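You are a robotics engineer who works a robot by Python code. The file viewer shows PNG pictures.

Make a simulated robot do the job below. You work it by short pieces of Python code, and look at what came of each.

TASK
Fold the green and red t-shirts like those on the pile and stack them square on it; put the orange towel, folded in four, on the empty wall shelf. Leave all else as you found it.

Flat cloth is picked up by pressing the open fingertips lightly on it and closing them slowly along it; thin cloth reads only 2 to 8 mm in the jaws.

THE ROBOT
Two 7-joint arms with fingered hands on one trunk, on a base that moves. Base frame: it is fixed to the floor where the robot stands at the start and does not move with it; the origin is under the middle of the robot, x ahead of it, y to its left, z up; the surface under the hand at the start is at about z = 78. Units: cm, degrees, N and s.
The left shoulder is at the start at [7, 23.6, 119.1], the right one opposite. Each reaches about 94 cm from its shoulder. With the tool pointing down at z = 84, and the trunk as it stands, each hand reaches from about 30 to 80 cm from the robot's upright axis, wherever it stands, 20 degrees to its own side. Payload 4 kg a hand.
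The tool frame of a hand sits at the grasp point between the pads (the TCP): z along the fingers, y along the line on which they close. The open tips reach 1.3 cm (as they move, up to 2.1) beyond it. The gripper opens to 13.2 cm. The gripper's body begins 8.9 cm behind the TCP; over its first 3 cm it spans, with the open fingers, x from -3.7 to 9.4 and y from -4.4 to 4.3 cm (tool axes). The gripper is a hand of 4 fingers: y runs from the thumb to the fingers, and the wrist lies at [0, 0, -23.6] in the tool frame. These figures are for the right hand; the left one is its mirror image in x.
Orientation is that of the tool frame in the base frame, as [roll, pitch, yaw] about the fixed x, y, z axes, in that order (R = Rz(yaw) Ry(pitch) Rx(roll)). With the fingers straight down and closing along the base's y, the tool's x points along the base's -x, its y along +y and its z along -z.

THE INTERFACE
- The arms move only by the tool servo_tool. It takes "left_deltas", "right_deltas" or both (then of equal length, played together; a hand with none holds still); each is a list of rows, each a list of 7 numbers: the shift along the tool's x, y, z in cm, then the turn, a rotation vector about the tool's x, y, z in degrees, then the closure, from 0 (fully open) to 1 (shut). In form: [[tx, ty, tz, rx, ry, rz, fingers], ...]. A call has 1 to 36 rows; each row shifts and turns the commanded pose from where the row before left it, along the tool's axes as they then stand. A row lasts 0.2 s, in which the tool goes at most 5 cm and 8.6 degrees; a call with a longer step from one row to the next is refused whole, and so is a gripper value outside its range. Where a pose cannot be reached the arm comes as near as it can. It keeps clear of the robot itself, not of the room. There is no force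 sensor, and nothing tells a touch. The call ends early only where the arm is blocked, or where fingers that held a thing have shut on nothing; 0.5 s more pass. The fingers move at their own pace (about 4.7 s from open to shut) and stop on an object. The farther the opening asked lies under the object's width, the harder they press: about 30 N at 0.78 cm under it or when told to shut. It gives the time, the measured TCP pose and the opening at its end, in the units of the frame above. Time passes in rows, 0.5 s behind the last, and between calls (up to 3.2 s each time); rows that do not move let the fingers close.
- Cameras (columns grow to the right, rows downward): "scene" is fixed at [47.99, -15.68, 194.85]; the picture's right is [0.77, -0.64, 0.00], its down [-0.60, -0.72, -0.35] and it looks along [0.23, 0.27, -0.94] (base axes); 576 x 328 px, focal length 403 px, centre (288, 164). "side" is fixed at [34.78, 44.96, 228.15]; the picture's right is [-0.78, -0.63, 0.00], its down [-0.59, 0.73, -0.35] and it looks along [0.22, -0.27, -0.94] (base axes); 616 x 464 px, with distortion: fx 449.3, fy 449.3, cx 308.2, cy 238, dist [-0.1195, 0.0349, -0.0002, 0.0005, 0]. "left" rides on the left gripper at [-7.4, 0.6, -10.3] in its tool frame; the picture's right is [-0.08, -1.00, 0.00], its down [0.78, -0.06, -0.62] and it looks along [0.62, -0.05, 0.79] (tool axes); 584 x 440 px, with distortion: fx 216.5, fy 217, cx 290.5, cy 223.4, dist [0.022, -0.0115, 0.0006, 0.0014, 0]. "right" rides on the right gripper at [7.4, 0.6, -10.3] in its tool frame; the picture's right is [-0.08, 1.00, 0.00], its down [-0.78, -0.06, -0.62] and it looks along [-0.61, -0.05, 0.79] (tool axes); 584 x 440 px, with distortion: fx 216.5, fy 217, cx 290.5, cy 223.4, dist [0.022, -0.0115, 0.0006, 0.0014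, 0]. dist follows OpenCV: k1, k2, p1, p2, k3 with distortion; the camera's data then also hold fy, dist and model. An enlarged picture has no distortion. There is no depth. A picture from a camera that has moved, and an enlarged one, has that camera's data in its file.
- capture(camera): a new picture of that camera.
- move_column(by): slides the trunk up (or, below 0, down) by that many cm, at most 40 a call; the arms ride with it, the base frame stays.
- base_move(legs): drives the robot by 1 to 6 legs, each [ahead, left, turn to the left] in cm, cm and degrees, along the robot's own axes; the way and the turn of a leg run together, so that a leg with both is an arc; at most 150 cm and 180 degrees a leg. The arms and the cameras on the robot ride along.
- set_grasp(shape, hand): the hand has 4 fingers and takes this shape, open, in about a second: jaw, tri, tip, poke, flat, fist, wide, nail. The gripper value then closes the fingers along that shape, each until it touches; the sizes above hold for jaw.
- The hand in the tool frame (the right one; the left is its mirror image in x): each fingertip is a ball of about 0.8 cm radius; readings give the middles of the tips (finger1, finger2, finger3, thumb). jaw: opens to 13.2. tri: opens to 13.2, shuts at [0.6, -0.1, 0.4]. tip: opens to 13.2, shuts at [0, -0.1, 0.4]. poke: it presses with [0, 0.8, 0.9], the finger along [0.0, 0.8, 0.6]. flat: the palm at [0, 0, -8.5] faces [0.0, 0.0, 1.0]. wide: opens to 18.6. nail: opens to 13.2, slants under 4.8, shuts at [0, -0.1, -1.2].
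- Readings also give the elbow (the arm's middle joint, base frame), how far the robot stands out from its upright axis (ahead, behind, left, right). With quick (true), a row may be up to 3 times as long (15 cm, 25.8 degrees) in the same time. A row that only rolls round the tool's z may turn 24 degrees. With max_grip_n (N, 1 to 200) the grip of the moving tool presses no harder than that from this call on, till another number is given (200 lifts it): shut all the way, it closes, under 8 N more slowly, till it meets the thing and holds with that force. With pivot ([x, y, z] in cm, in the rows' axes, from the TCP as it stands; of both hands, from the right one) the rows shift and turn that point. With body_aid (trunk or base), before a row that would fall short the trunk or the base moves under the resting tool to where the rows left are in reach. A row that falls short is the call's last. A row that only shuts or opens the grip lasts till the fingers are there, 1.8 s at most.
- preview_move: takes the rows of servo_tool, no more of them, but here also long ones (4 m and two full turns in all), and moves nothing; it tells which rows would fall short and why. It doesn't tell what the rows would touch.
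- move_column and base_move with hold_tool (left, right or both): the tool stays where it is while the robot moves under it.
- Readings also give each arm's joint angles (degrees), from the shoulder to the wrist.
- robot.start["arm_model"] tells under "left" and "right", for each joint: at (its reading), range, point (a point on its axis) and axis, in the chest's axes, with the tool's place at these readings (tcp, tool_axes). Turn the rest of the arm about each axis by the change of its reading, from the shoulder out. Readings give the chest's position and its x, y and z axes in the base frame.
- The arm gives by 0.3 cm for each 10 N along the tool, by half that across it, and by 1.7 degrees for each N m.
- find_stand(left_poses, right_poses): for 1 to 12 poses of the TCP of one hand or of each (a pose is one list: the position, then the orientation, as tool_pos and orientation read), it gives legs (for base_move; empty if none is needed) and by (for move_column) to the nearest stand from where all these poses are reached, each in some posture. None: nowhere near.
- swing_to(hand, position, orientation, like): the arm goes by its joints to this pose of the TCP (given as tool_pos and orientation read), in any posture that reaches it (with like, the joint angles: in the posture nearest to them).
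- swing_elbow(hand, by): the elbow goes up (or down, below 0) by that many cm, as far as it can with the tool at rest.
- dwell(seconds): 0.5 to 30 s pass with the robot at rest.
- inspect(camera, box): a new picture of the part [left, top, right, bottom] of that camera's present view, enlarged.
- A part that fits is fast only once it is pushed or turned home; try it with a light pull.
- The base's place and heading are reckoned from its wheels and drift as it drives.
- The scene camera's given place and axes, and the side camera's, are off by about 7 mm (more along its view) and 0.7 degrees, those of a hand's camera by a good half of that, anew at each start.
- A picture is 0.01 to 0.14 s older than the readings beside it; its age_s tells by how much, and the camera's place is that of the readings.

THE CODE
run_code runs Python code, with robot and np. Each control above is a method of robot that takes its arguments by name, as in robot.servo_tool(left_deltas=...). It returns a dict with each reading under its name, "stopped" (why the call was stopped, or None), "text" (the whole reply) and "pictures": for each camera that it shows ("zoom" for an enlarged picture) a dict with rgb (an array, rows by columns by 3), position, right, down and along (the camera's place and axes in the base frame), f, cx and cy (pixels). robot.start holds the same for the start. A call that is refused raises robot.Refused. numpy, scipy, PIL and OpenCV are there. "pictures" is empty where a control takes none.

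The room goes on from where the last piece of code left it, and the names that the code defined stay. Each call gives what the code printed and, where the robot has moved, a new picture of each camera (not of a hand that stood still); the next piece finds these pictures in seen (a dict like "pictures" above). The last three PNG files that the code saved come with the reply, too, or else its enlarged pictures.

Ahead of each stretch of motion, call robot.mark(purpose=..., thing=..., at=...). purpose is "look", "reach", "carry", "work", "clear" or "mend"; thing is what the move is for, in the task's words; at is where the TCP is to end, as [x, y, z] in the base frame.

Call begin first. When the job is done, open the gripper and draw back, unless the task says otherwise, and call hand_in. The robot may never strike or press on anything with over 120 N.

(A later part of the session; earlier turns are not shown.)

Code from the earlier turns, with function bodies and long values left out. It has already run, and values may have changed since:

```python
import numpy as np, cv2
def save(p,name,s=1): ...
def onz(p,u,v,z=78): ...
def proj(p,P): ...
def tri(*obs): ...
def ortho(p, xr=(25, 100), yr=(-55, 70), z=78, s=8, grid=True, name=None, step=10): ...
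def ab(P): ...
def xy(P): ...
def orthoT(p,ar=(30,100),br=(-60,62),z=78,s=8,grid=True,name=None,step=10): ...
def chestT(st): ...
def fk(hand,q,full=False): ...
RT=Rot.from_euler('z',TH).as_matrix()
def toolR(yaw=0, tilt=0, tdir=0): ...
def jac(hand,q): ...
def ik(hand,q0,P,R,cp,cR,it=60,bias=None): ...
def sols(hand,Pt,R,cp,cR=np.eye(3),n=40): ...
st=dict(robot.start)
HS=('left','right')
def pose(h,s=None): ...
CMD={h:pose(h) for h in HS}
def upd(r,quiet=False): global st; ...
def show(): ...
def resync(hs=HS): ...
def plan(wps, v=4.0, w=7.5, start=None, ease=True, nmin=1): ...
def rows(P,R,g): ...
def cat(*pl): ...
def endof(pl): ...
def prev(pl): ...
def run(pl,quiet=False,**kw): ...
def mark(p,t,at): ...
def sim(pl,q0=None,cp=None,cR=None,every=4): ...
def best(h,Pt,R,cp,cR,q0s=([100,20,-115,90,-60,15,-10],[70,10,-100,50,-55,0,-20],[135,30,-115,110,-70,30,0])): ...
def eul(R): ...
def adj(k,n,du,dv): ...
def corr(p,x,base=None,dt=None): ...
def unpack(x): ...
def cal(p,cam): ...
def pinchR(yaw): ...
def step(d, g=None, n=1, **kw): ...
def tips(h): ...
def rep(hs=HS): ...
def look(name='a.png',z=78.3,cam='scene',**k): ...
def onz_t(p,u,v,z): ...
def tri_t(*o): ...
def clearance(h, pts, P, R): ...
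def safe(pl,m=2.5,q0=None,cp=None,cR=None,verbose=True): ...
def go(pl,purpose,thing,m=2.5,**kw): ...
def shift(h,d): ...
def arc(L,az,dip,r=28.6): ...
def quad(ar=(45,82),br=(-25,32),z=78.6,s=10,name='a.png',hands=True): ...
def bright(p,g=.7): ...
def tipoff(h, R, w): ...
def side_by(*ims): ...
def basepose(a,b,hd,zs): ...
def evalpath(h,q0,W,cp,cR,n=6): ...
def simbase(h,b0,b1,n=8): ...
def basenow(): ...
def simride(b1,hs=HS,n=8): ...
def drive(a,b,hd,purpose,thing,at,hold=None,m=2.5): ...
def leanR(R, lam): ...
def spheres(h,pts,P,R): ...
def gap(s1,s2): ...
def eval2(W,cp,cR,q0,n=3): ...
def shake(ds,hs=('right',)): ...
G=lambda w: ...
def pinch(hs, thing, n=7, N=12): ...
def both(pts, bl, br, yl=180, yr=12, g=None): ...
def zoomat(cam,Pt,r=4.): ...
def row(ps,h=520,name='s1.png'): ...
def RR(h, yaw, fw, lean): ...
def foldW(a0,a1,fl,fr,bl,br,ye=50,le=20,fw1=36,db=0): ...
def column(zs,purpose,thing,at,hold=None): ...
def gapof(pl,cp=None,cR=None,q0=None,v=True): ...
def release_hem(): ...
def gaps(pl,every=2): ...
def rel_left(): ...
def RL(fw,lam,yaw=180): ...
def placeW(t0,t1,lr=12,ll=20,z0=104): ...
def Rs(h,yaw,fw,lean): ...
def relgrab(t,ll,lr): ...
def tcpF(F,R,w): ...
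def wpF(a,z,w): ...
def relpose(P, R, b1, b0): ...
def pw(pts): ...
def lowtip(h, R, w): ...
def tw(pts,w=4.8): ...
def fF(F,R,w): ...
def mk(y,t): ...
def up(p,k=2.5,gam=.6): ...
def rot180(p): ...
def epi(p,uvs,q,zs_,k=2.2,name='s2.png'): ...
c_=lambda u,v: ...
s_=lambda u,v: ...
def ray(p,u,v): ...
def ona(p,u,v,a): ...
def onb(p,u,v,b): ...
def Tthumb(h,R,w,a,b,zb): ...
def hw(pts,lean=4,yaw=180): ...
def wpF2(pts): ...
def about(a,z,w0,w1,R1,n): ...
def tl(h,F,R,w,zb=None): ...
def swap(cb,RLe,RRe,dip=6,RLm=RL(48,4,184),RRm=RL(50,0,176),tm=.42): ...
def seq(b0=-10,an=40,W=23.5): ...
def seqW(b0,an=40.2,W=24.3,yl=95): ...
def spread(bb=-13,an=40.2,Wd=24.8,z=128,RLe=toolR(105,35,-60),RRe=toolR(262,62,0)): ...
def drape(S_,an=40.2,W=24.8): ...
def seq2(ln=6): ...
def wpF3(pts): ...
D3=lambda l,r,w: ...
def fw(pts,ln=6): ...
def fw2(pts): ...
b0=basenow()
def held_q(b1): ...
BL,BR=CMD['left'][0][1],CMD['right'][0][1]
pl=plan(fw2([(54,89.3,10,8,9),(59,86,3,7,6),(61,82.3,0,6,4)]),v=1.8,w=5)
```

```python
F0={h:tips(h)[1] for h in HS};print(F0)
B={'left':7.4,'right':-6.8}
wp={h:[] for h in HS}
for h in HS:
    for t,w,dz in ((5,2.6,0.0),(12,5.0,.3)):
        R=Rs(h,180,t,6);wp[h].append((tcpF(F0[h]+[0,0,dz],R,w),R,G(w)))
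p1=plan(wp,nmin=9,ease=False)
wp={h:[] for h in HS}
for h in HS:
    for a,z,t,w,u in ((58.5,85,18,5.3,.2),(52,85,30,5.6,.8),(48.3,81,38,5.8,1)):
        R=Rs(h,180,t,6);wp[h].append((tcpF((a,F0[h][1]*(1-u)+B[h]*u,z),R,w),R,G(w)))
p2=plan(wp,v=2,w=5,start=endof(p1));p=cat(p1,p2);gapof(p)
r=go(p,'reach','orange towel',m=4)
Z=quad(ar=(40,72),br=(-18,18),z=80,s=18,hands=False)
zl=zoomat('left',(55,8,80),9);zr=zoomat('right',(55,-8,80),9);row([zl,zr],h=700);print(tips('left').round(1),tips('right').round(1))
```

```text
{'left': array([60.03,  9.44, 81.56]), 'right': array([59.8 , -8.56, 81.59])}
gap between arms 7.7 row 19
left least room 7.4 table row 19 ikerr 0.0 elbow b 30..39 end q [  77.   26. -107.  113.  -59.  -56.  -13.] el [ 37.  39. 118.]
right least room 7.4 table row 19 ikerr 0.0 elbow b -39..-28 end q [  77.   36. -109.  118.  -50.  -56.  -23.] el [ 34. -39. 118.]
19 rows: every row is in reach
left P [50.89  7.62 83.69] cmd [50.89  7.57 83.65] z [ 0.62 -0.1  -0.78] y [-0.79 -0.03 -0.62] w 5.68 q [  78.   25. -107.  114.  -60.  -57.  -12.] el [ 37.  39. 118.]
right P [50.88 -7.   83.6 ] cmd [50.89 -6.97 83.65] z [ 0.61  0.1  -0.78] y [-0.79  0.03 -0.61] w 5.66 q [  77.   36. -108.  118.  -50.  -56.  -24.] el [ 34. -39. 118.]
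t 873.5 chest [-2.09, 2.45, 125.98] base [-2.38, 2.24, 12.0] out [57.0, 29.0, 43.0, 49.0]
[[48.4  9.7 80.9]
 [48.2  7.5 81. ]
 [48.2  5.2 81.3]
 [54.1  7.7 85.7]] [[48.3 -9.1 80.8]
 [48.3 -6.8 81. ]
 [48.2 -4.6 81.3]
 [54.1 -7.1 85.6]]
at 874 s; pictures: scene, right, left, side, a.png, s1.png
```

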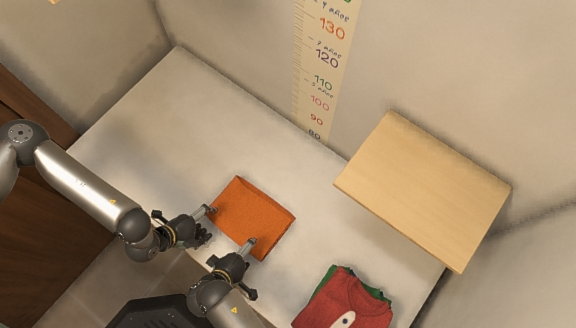

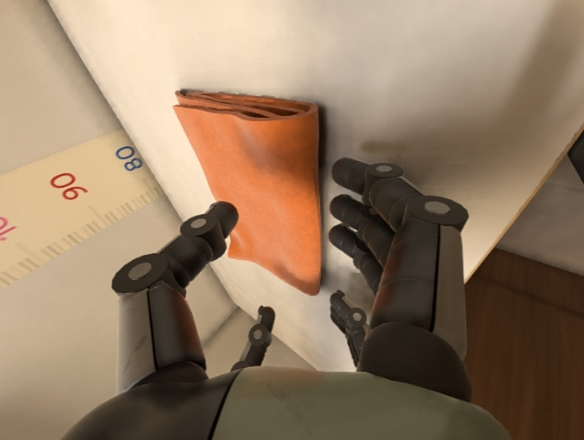

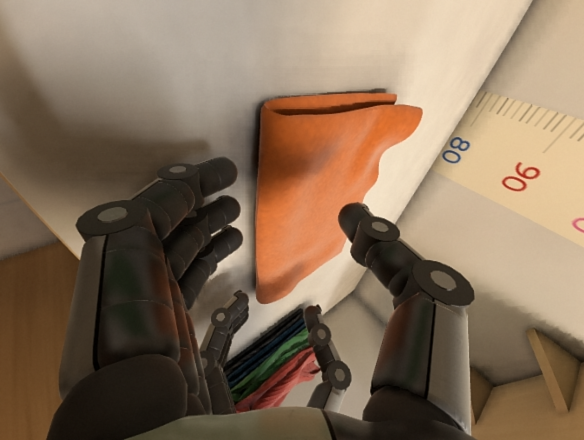

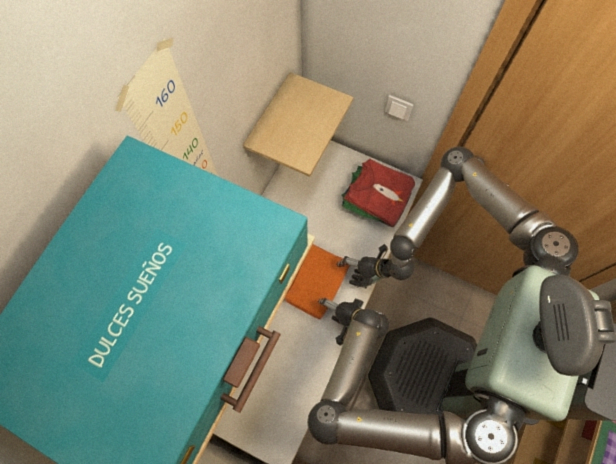

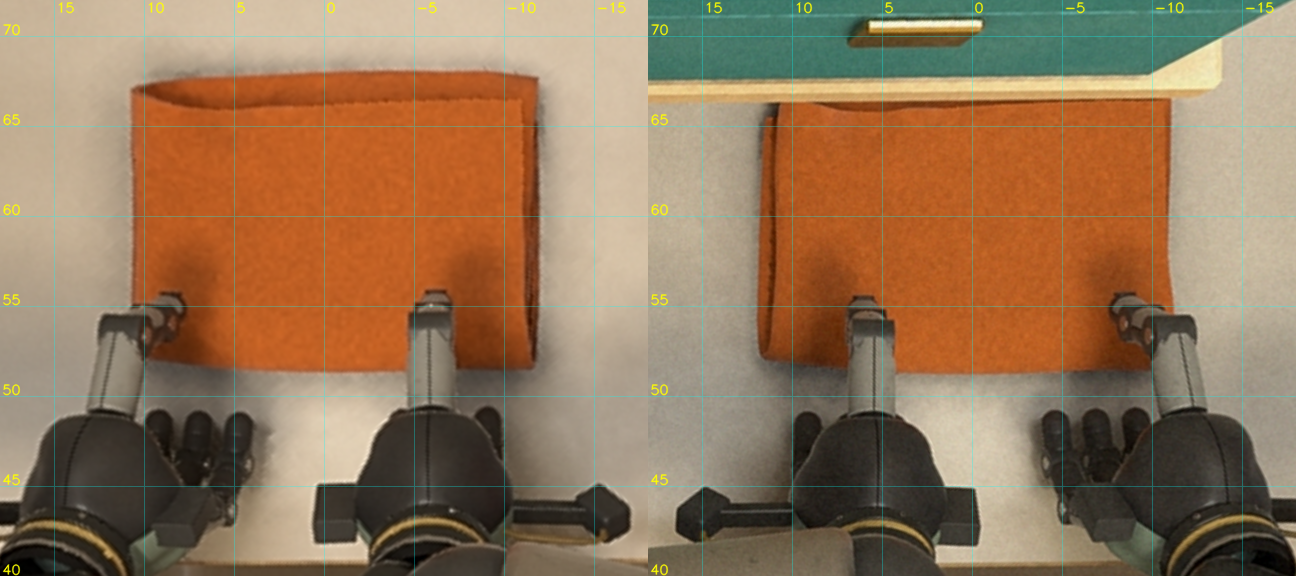

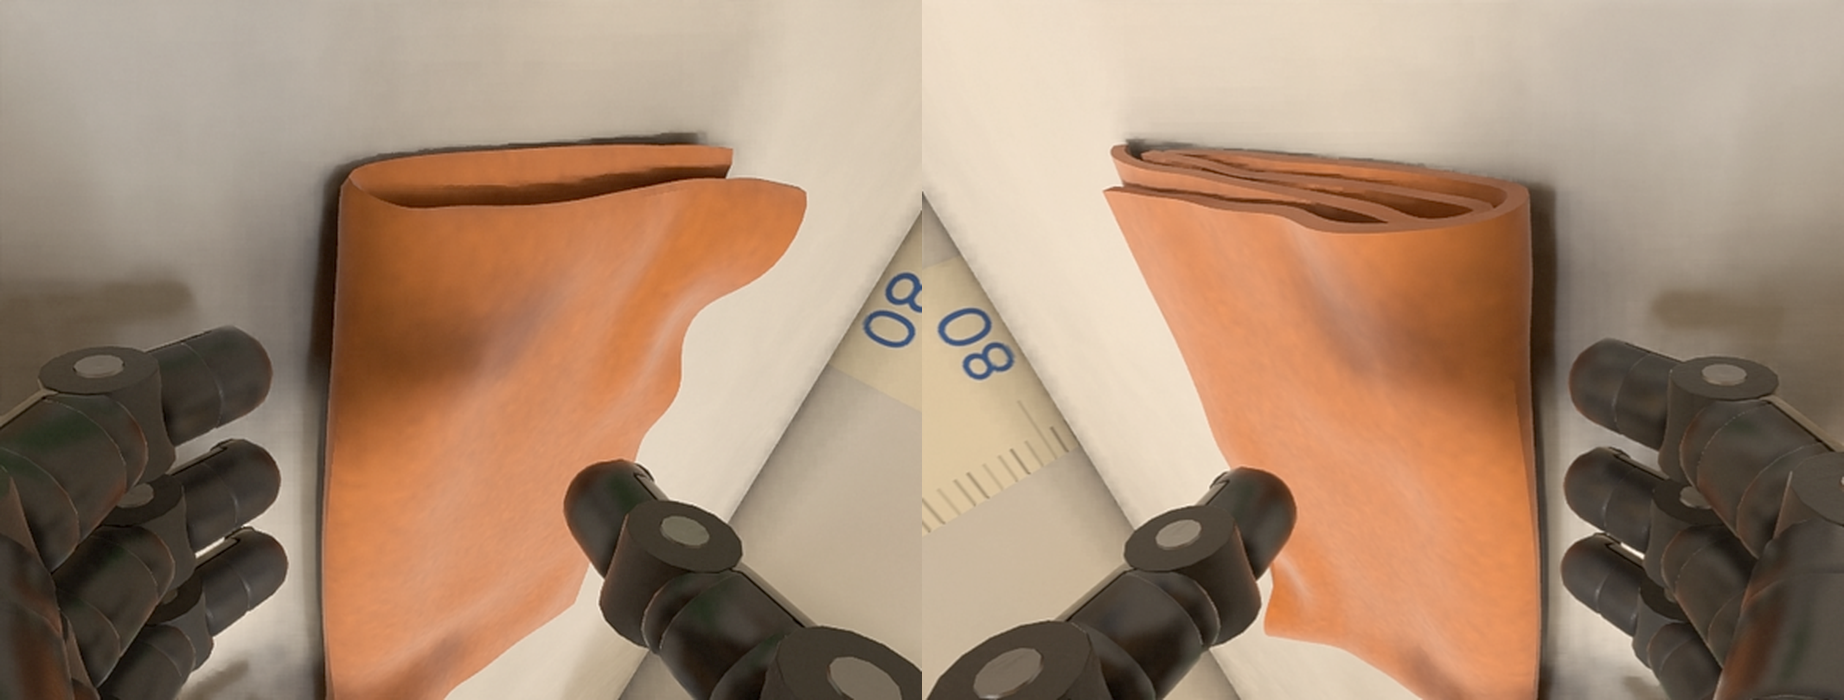

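```python
k=700/443
print('nose L',onb(zl,342/k,185/k,11.5).round(1),'nose R',onb(zr,(1529-922)/k,195/k,-11.2).round(1),'inner R',onb(zr,(1497-922)/k,200/k,-11.2).round(1),'top R',onb(zr,(1440-922)/k,228/k,-11.2).round(1))
B={'left':8.2,'right':-7.2};A0={'left':.45,'right':0.}
Rh={h:Rs(h,180,41,4) for h in HS}
def wn(a,zb,w): return {h:[(tl(h,np.array([a+A0[h],B[h],79.]),Rh[h],w,zb),Rh[h],G(w))] for h in HS}
p1=plan(wn(49.2,78.45,5.2),nmin=3,ease=False)
p2=plan(wn(50.5,78.3,3.6),nmin=4,ease=False,start=endof(p1))
p3=plan(wn(51.1,78.3,1.6),nmin=5,ease=False,start=endof(p2))
p=cat(p1,p2,p3);gapof(p);r=go(p,'reach','orange towel',m=3,quiet=True,max_grip_n=14)
if r is not None:
    step({h:[0,0,0] for h in HS},g=1.0,n=1);step({h:[0,0,0] for h in HS},n=2);rep()
Z=quad(ar=(40,72),br=(-18,18),z=80,s=18,hands=False)
zl=zoomat('left',(54,9,80),7);zr=zoomat('right',(54,-9,80),7);row([zl,zr],h=700);print(tips('left').round(1),tips('right').round(1))
```

```text
nose L [52.6 11.5 77.9] nose R [ 52.2 -11.2  77.5] inner R [ 52.7 -11.2  78.1] top R [ 52.8 -11.2  79.9]
gap between arms 7.9 row 1
left least room 4.2 table row 12 ikerr 0.0 elbow b 38..39 end q [  77.   24. -113.  108.  -48.  -60.  -20.] el [ 37.  38. 117.]
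right least room 4.2 table row 12 ikerr 0.0 elbow b -39..-38 end q [  76.   34. -114.  113.  -40.  -60.  -31.] el [ 34. -38. 117.]
12 rows: every row is in reach
left [52.4   8.27 80.64] cmd [52.41  8.27 80.66] ori [-138.9, -3.7, -79.6] w 1.06 tipz [0.32 0.61 0.28 0.1 ] chest 125.97
right [51.96 -7.24 80.69] cmd [51.96 -7.27 80.66] ori [-139.3, 3.6, -76.9] w 0.28 tipz [0.35 0.63 0.31 0.03] chest 125.97
[[52.1 10.6 79.7]
 [51.5  8.3 79.1]
 [51.9  6.  80.1]
 [53.2  8.4 81.2]] [[52.  -9.5 80.1]
 [51.4 -7.2 79.4]
 [51.6 -4.9 80.2]
 [52.3 -7.2 81. ]]
at 878 s; pictures: scene, right, left, side, a.png, s1.png
```

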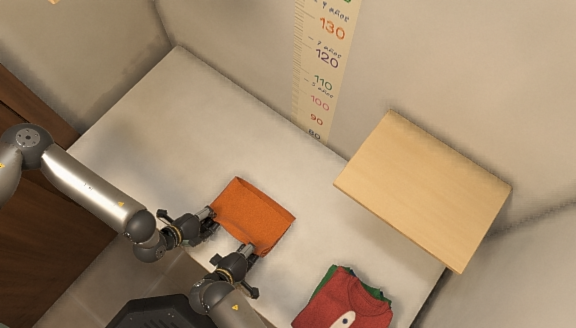

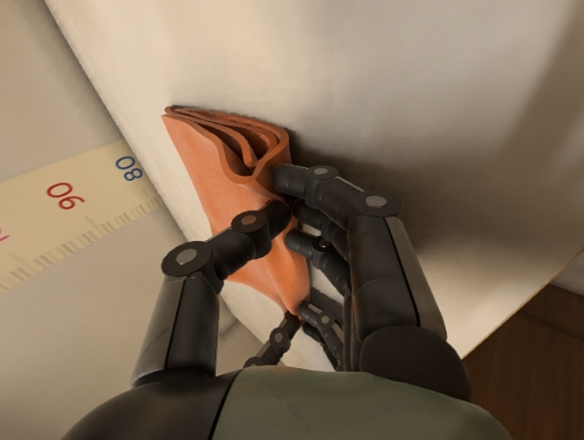

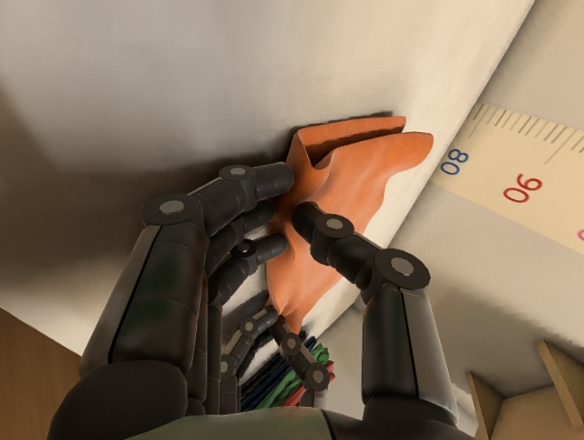

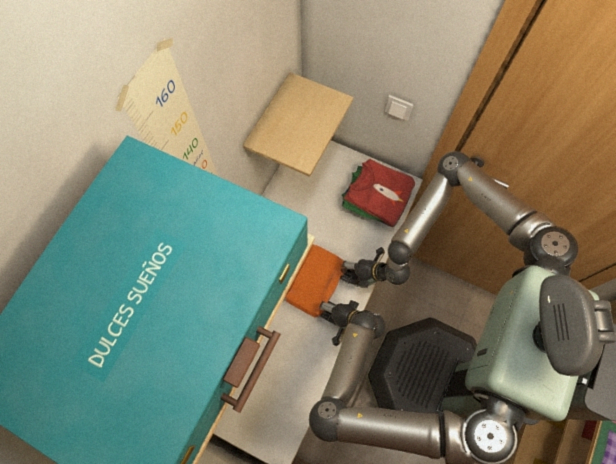

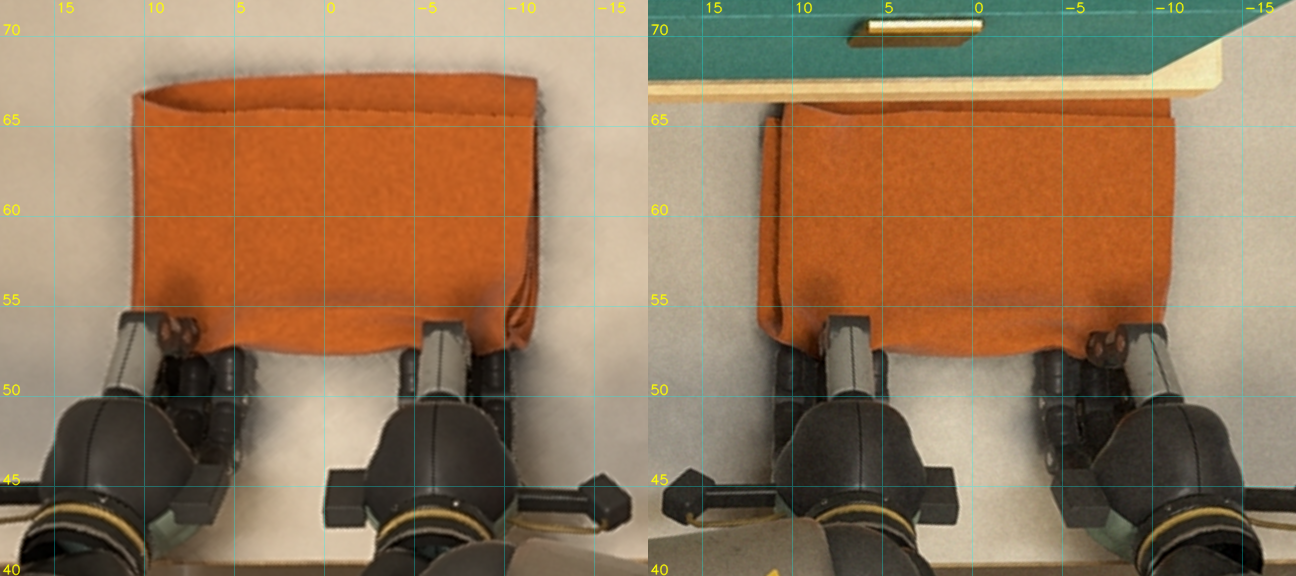

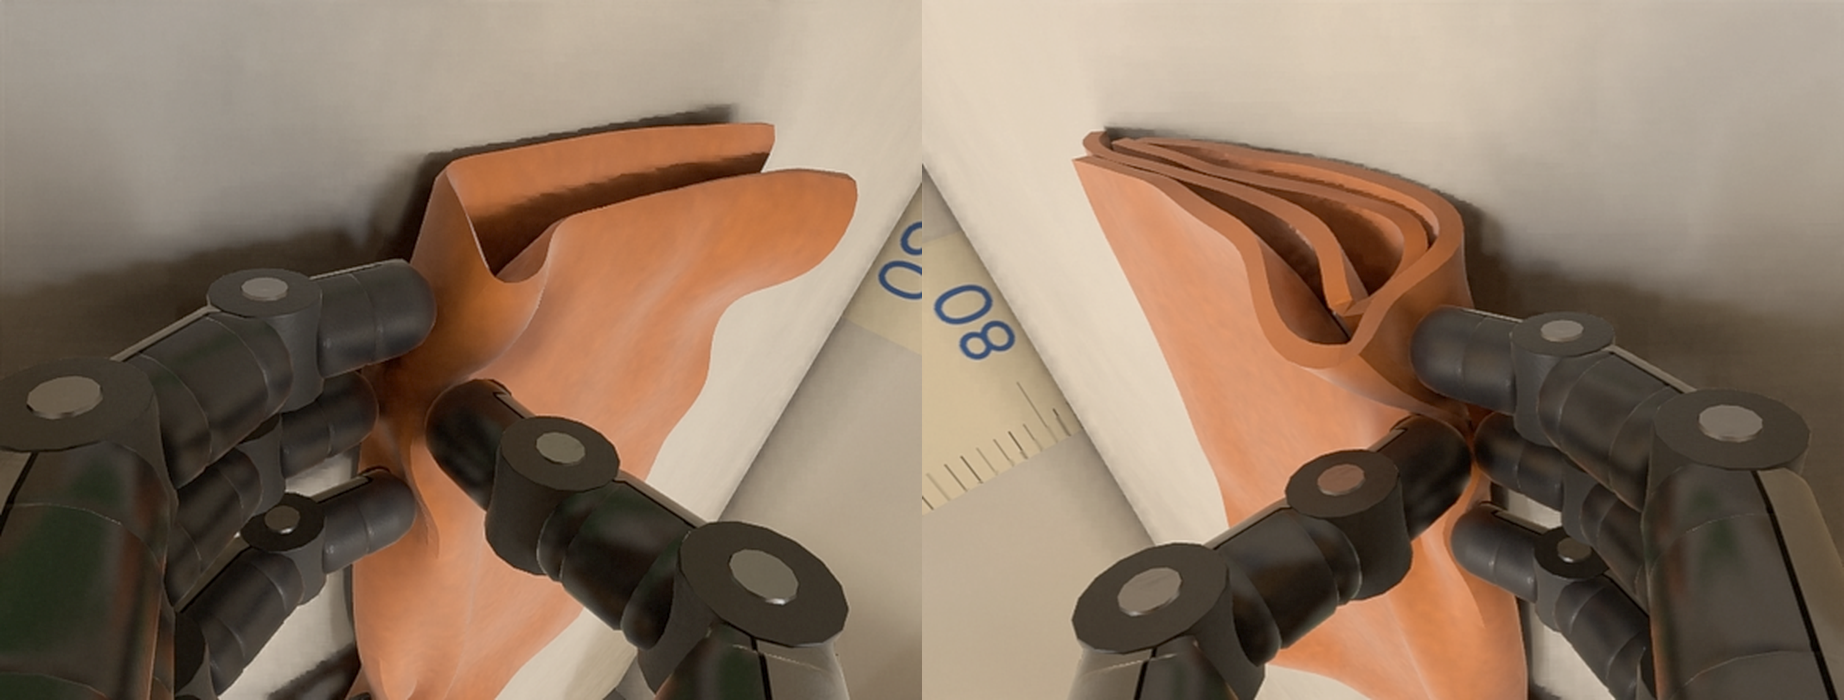

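```python
def tcpT(T,R,w): return np.array(T,float)-(RT.T@R)@np.array([0,-(w/2+1.0),.4])
B={'left':8.0,'right':-7.0}
def wt(pts,ln=4): return {h:[(tcpT((a+(.3 if h=='left' else 0),B[h],z),Rs(h,180,t,ln),w),Rs(h,180,t,ln),G(w)) for a,z,t,w in pts] for h in HS}
p1=plan(wt([(54.3,83.0,34,3.6),(55.4,83.2,18,5.4)]),nmin=9,w=4,ease=False)
p2=plan(wt([(55.7,81.5,9,5.6),(55.7,80.1,6,5.6)]),v=.8,w=3.5,start=endof(p1))
p3=plan(wt([(52.7,80.1,6,5.6)]),v=.8,start=endof(p2))
p=cat(p1,p2,p3);gapof(p)
for h in HS:
    P,R,g=p[h];w=13.2*(1-g);print(h,np.round([(P[i]+lowtip(h,R[i],w[i]))[[0,2]] for i in range(0,len(P),2)],1).tolist())
r=go(p,'mend','orange towel',m=3)
Z=quad(ar=(36,72),br=(-18,18),z=80,s=18,hands=False)
zl=zoomat('left',(54,9,80),9);zr=zoomat('right',(54,-9,80),9);row([zl,zr],h=700);print(tips('left').round(1),tips('right').round(1))
```

```text
gap between arms 7.5 row 3
left [[52.2, 78.8], [50.7, 79.0], [49.9, 79.2], [49.5, 79.5], [49.1, 79.8], [48.9, 79.9], [48.8, 79.5], [48.7, 78.6], [48.3, 78.3], [46.8, 78.3], [45.7, 78.3]]
right [[51.7, 78.8], [50.4, 79.0], [49.6, 79.2], [49.2, 79.5], [48.8, 79.8], [48.6, 79.9], [48.5, 79.5], [48.4, 78.6], [48.0, 78.3], [46.5, 78.3], [45.4, 78.3]]
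left least room 4.9 table row 1 ikerr 0.0 elbow b 35..38 end q [  78.   22. -100.   93.  -70.  -16.  -20.] el [ 38.  36. 118.]
right least room 4.9 table row 1 ikerr 0.0 elbow b -38..-34 end q [ 77.  29. -99.  98. -70. -17. -23.] el [ 36. -35. 118.]
20 rows: every row is in reach
left P [49.19  8.04 80.13] cmd [49.18  8.01 80.1 ] z [ 0.11 -0.07 -0.99] y [-0.99 -0.   -0.11] w 5.59 q [ 77.  22. -99.  94. -71. -18. -20.] el [ 37.  36. 118.]
right P [48.9  -7.02 80.12] cmd [48.88 -7.01 80.1 ] z [ 0.11  0.07 -0.99] y [-0.99  0.   -0.11] w 5.59 q [ 77.  29. -99.  98. -70. -18. -23.] el [ 36. -35. 118.]
t 882.8 chest [-2.04, 2.49, 125.98] base [-2.38, 2.24, 12.0] out [58.0, 29.0, 40.0, 45.0]
[[45.7 10.4 79.1]
 [45.7  8.  79.3]
 [45.7  5.7 79.5]
 [53.   8.  80.2]] [[45.5 -9.3 79.2]
 [45.3 -7.  79.3]
 [45.4 -4.7 79.4]
 [52.7 -7.  80.2]]
at 883 s; pictures: scene, right, left, side, a.png, s1.png
```

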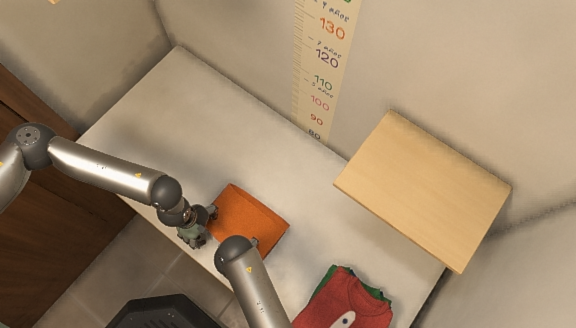

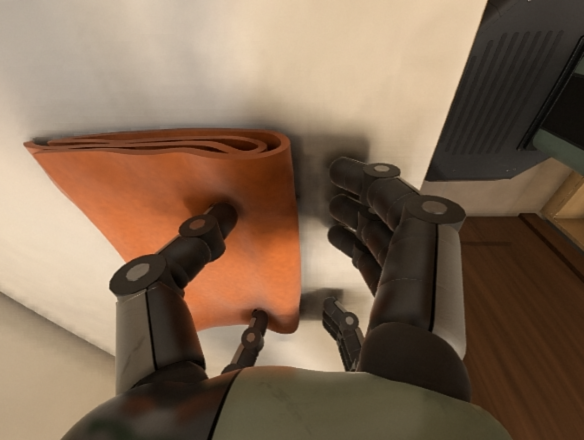

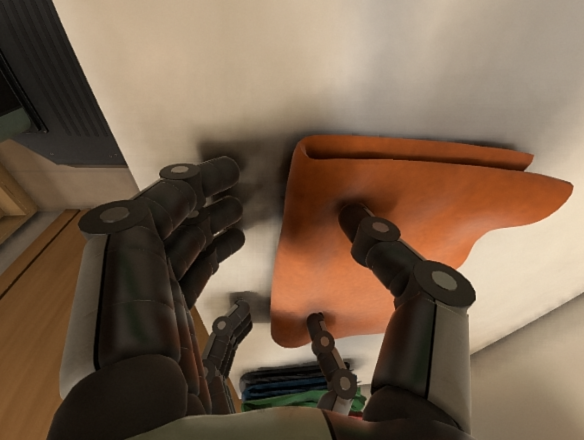

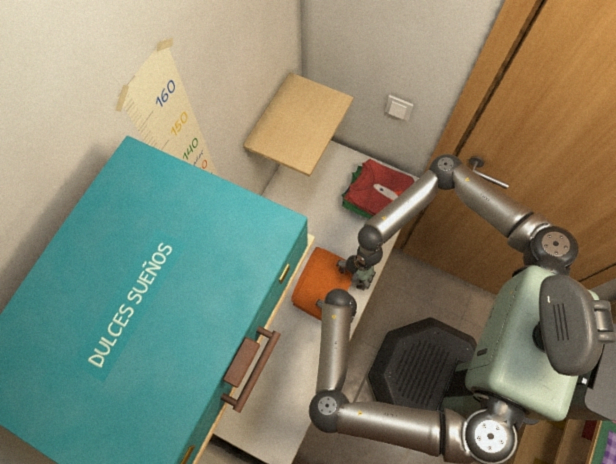

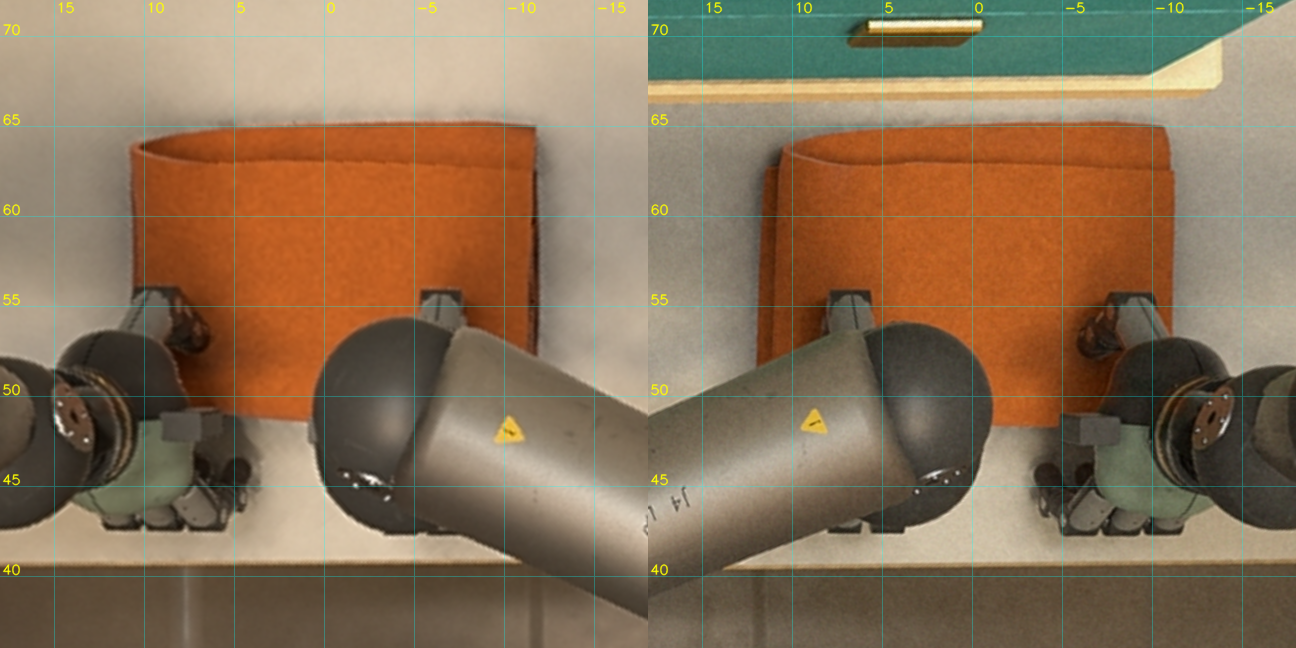

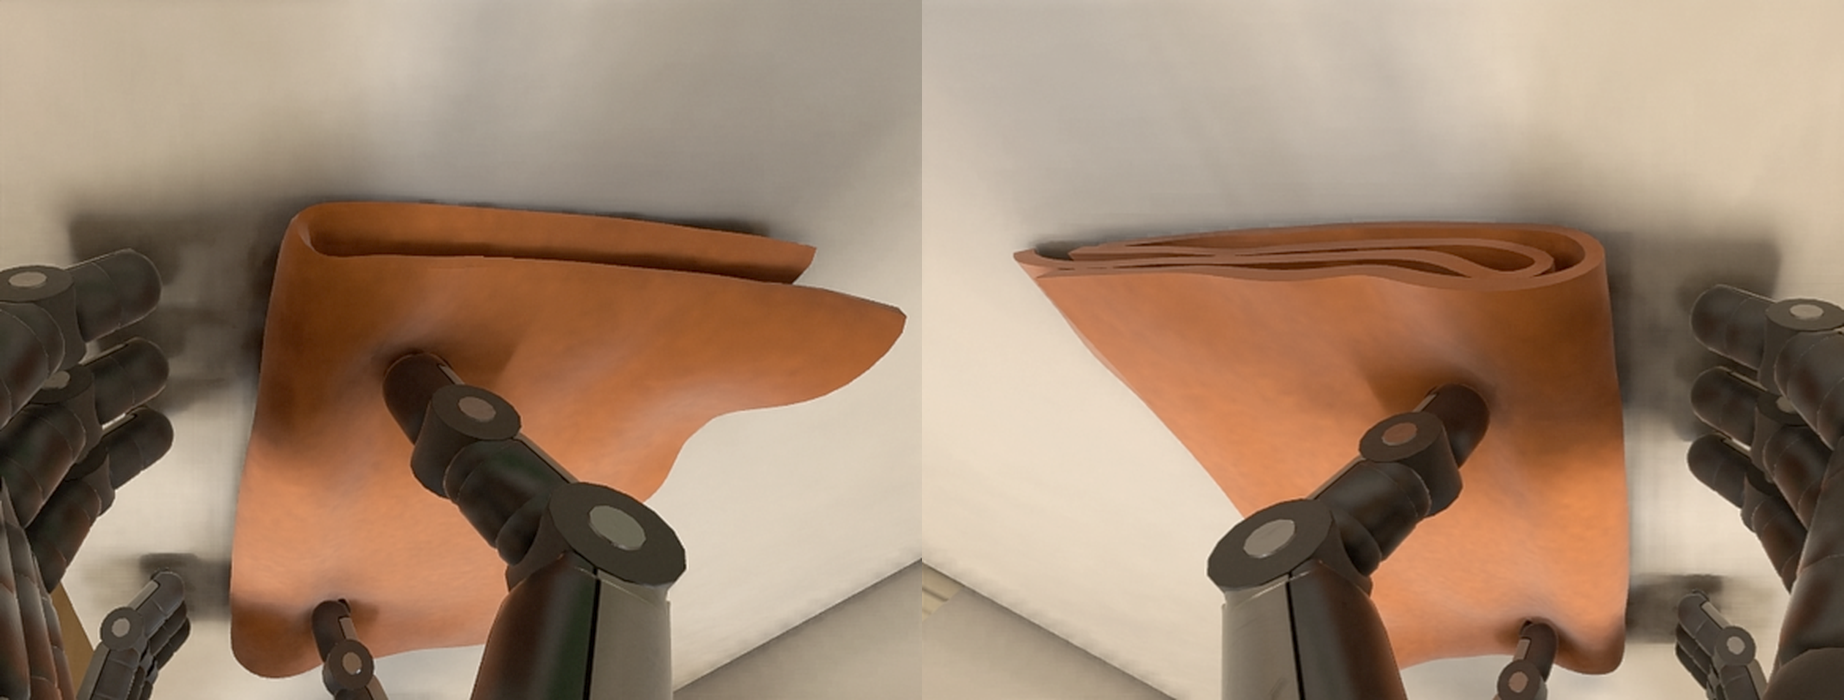

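```python
b0=basenow();ok=drive(b0[0]-12.0,b0[1],b0[2],'work','orange towel',pose('left')[0]+[-12,0,0]);show()
Z=quad(ar=(28,64),br=(-18,18),z=79.5,s=18,hands=False)
zl=zoomat('left',(41,9,79),8);zr=zoomat('right',(41,-9,79),8);row([zl,zr],h=700);T0={h:tips(h)[3] for h in HS};print(T0)
def wt2(pts,ln=6): return {h:[(tcpT(T0[h]+[da,0,dz],Rs(h,180,t,ln),w),Rs(h,180,t,ln),G(w)) for da,dz,t,w in pts] for h in HS}
p1=plan(wt2([(-.1,-.05,20,5.6),(-.25,-.05,35,5.4),(-.4,-.05,48,4.8)]),w=5)
p2=plan(wt2([(-.5,0.1,50,1.8)]),nmin=6,ease=False,start=endof(p1))
p=cat(p1,p2);gapof(p);safe(p);prev(p);sim(p,every=4)
for h in HS:
    P,R,g=p[h];w=13.2*(1-g);print(h,np.round([(P[i]+lowtip(h,R[i],w[i]))[[0,2]] for i in range(0,len(P),2)],1).tolist())
```

```text
left riding: room 6.0 table tcp [37.1  7.7 80.5]
right riding: room 5.9 table tcp [36.9 -7.4 80.5]
base [-14.12   3.4    0.   125.98]
left P [37.15  7.93 80.18] cmd [37.15  7.93 80.18] z [ 0.11 -0.07 -0.99] y [-0.99 -0.   -0.11] w 5.43 q [ 77.  21. -99.  94. -71. -18. -20.] el [ 26.  36. 118.]
right P [36.76 -7.15 80.19] cmd [36.76 -7.15 80.19] z [ 0.11  0.07 -0.99] y [-0.99  0.01 -0.11] w 5.36 q [ 77.  29. -99.  99. -70. -18. -23.] el [ 24. -35. 118.]
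t 888.1 chest [-13.85, 0.02, 125.98] base [-14.52, 0.41, 11.9] out [58.0, 29.0, 40.0, 45.0]
{'left': array([40.81,  7.8 , 80.22]), 'right': array([40.33, -7.18, 80.23])}
gap between arms 7.7 row 1
left least room 5.6 table row 16 ikerr 0.0 elbow b 37..39 end q [  78.   21. -129.  111.  -20.  -72.  -31.] el [ 25.  37. 117.]
right least room 6.0 table row 16 ikerr 0.0 elbow b -39..-35 end q [  80.   29. -137.  115.    4.  -70.  -51.] el [ 24. -36. 118.]
16 rows: every row is in reach
left 4 [37.  8. 79.] q [  74.   26. -103.  105.  -61.  -39.  -18.] el [ 24.  39. 116.] wr [ 30.  12. 108.] err 0.0
left 8 [38.  8. 78.] q [  72.   26. -115.  110.  -37.  -64.  -28.] el [ 24.  39. 115.] wr [ 25.  14. 102.] err 0.0
left 12 [38.  8. 78.] q [  77.   22. -128.  110.  -21.  -71.  -31.] el [ 25.  37. 117.] wr [ 23.  14. 100.] err 0.0
left 16 [39.  8. 79.] q [  78.   21. -129.  111.  -20.  -72.  -31.] el [ 25.  37. 117.] wr [ 23.  14. 100.] err 0.0
right 4 [37. -7. 79.] q [  73.   34. -103.  110.  -58.  -39.  -24.] el [ 22. -38. 117.] wr [ 30. -12. 108.] err 0.0
right 8 [37. -7. 78.] q [  72.   36. -118.  115.  -24.  -63.  -43.] el [ 21. -39. 115.] wr [ 23. -15. 101.] err 0.0
right 12 [38. -7. 78.] q [  79.   29. -136.  115.    2.  -69.  -51.] el [ 23. -36. 118.] wr [ 21. -15.  99.] err 0.0
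right 16 [38. -7. 79.] q [  80.   29. -137.  115.    4.  -70.  -51.] el [ 24. -36. 118.] wr [ 21. -15.  99.] err 0.0
left [[33.6, 78.3], [33.7, 77.4], [33.9, 76.3], [34.5, 75.3], [35.3, 74.6], [36.1, 74.2], [36.8, 75.0], [37.4, 75.7], [38.1, 76.5]]
right [[33.3, 78.4], [33.2, 77.4], [33.4, 76.3], [34.0, 75.3], [34.8, 74.6], [35.6, 74.2], [36.3, 75.0], [36.9, 75.7], [37.6, 76.5]]
at 888 s; pictures: scene, right, left, side, a.png, s1.png
```

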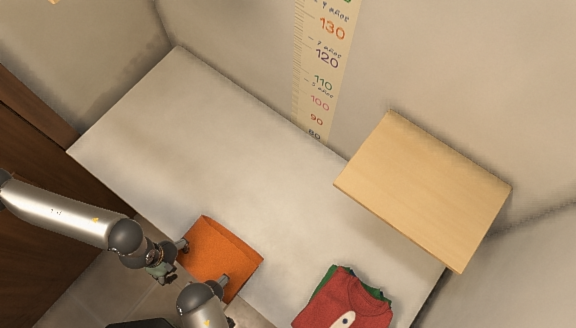

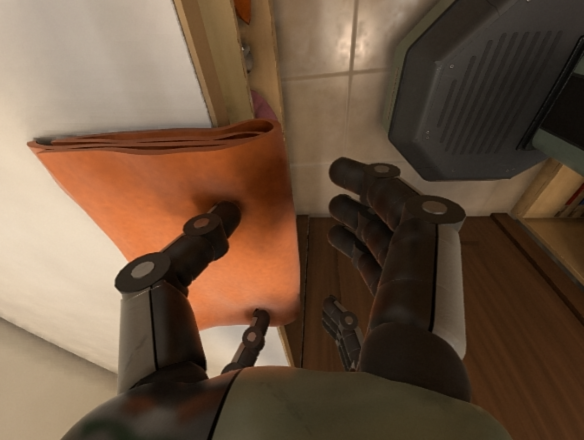

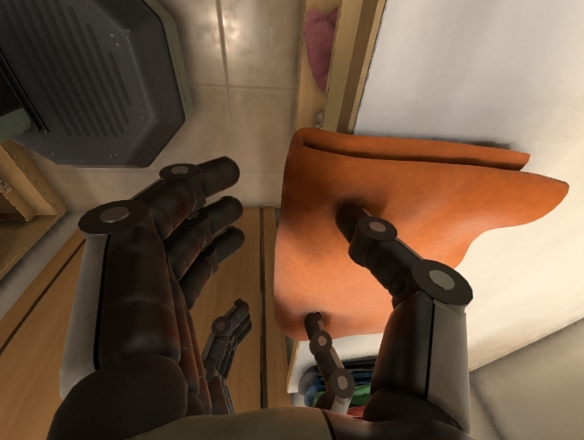

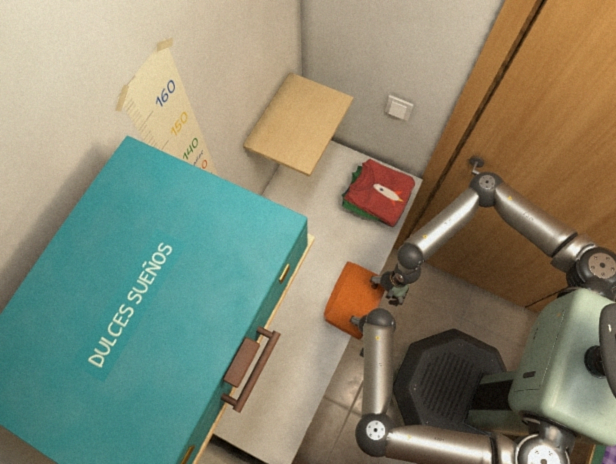

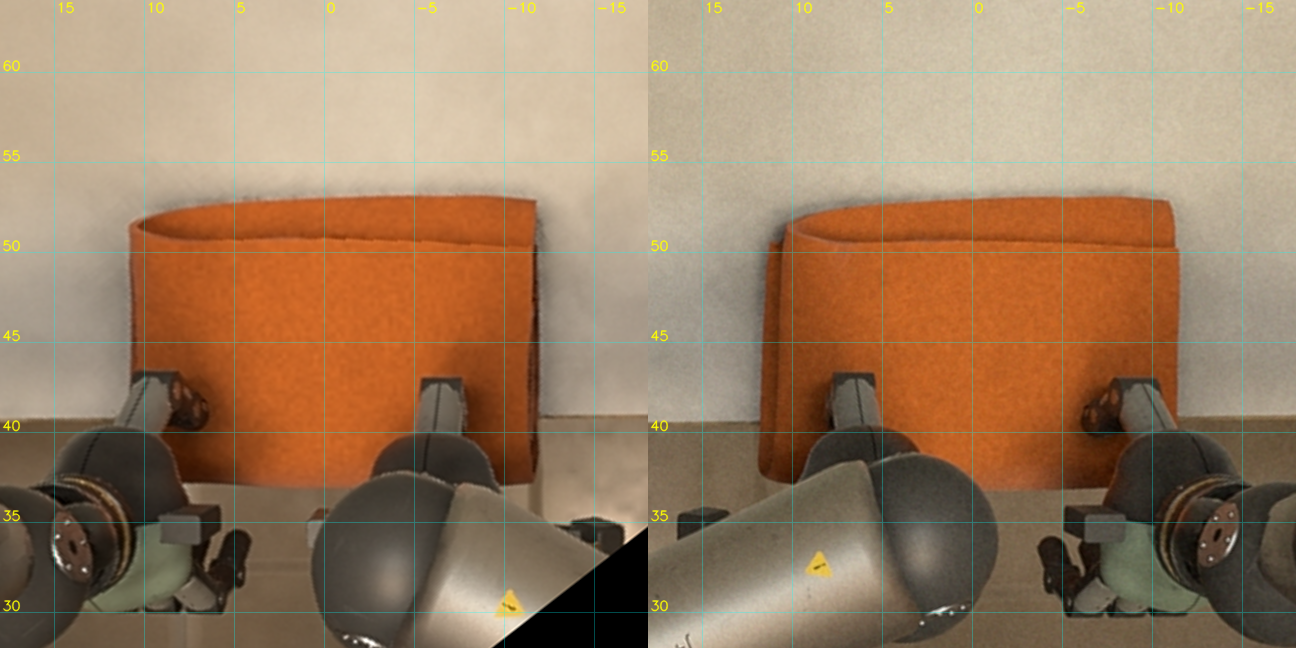

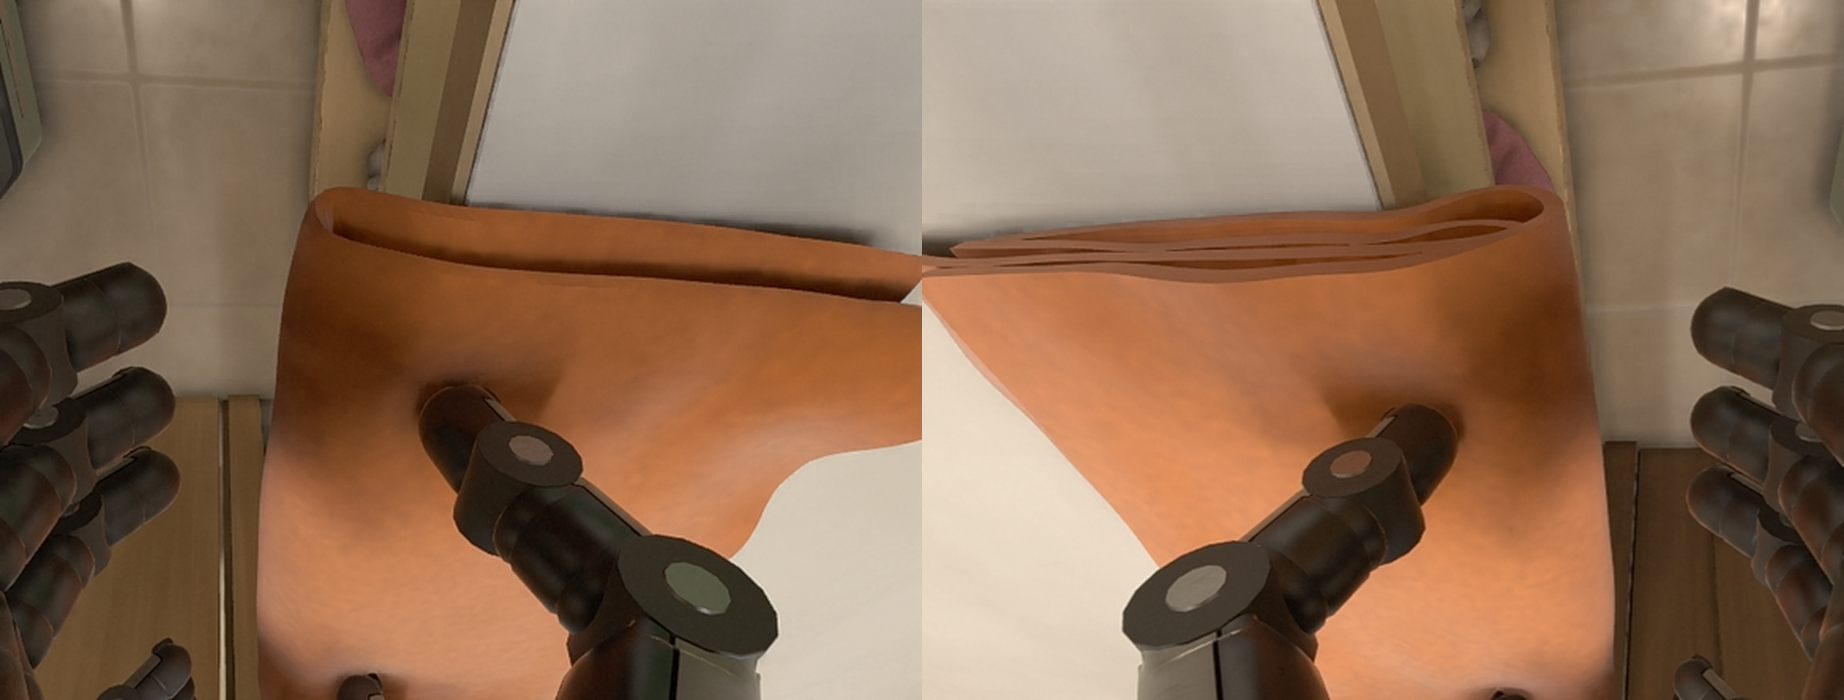

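```python
B={'left':7.9,'right':-7.1}
def wf(pts,ln=6): return {h:[(tcpF((a+(.15 if h=='left' else 0),B[h],z),Rs(h,180,t,ln),w),Rs(h,180,t,ln),G(w)) for a,z,t,w in pts] for h in HS}
p1=plan(wf([(33.5,77.6,22,6.2),(34.4,75.4,38,6.9),(36.3,74.3,48,7.2),(39.0,74.3,52,7.2)]),v=1.4,w=5)
p2=plan(wf([(39.0,76.2,52,5.2),(39.0,78.1,52,1.9)]),nmin=10,ease=False,start=endof(p1))
p=cat(p1,p2);gapof(p)
for h in HS:
    P,R,g=p[h];w=13.2*(1-g);print(h,'thumb',np.round([(P[i]+(RT.T@R[i])@[0,-(w[i]/2+1),.4])[[0,2]] for i in range(0,len(P),2)],1).tolist())
r=go(p,'reach','orange towel',m=1.5,quiet=True,max_grip_n=14)
if r is not None:
    step({h:[0,0,0] for h in HS},g=1.0,n=1);step({h:[0,0,0] for h in HS},n=2);rep()
Z=quad(ar=(28,64),br=(-18,18),z=79.5,s=18,hands=False)
zl=zoomat('left',(41,9,79),7);zr=zoomat('right',(41,-9,79),7);row([zl,zr],h=700);show()
```

```text
gap between arms 7.8 row 1
left thumb [[41.0, 80.2], [41.0, 80.4], [41.0, 80.7], [41.1, 80.8], [41.5, 80.8], [42.7, 81.1], [44.6, 81.4], [44.2, 81.6], [43.7, 81.7], [43.1, 81.7], [42.2, 81.4], [41.3, 81.1]]
right thumb [[40.6, 80.2], [40.7, 80.4], [40.9, 80.7], [41.0, 80.8], [41.3, 80.8], [42.6, 81.1], [44.5, 81.4], [44.0, 81.6], [43.5, 81.7], [42.9, 81.7], [42.1, 81.4], [41.2, 81.1]]
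left least room 2.9 table row 12 ikerr 0.0 elbow b 35..40 end q [  80.   21. -131.  110.  -15.  -72.  -34.] el [ 25.  37. 118.]
right least room 3.0 table row 12 ikerr 0.0 elbow b -39..-35 end q [  81.   28. -138.  114.    8.  -70.  -54.] el [ 24. -36. 119.]
22 rows: every row is in reach
left [39.78  7.97 79.75] cmd [39.82  8.02 79.77] ori [-128.0, -5.2, -80.9] w 1.13 tipz [0.39 0.57 0.41 0.21] chest 126.01
right [39.73 -7.2  79.77] cmd [39.67 -7.22 79.77] ori [-128.0, 5.3, -75.5] w 1.01 tipz [0.44 0.51 0.38 0.18] chest 126.01
left P [39.78  7.97 79.75] cmd [39.82  8.02 79.77] z [ 0.78 -0.09 -0.61] y [-0.62 -0.04 -0.78] w 1.13 q [  80.   21. -131.  111.  -18.  -72.  -32.] el [ 25.  36. 118.]
right P [39.73 -7.2  79.77] cmd [39.67 -7.22 79.77] z [ 0.78  0.09 -0.61] y [-0.62  0.04 -0.78] w 1.01 q [  81.   28. -139.  114.    9.  -70.  -55.] el [ 24. -35. 119.]
t 894.8 chest [-13.89, 0.01, 126.01] base [-14.52, 0.41, 11.9] out [56.0, 29.0, 41.0, 46.0]
at 895 s; pictures: scene, right, left, side, a.png, s1.png
```

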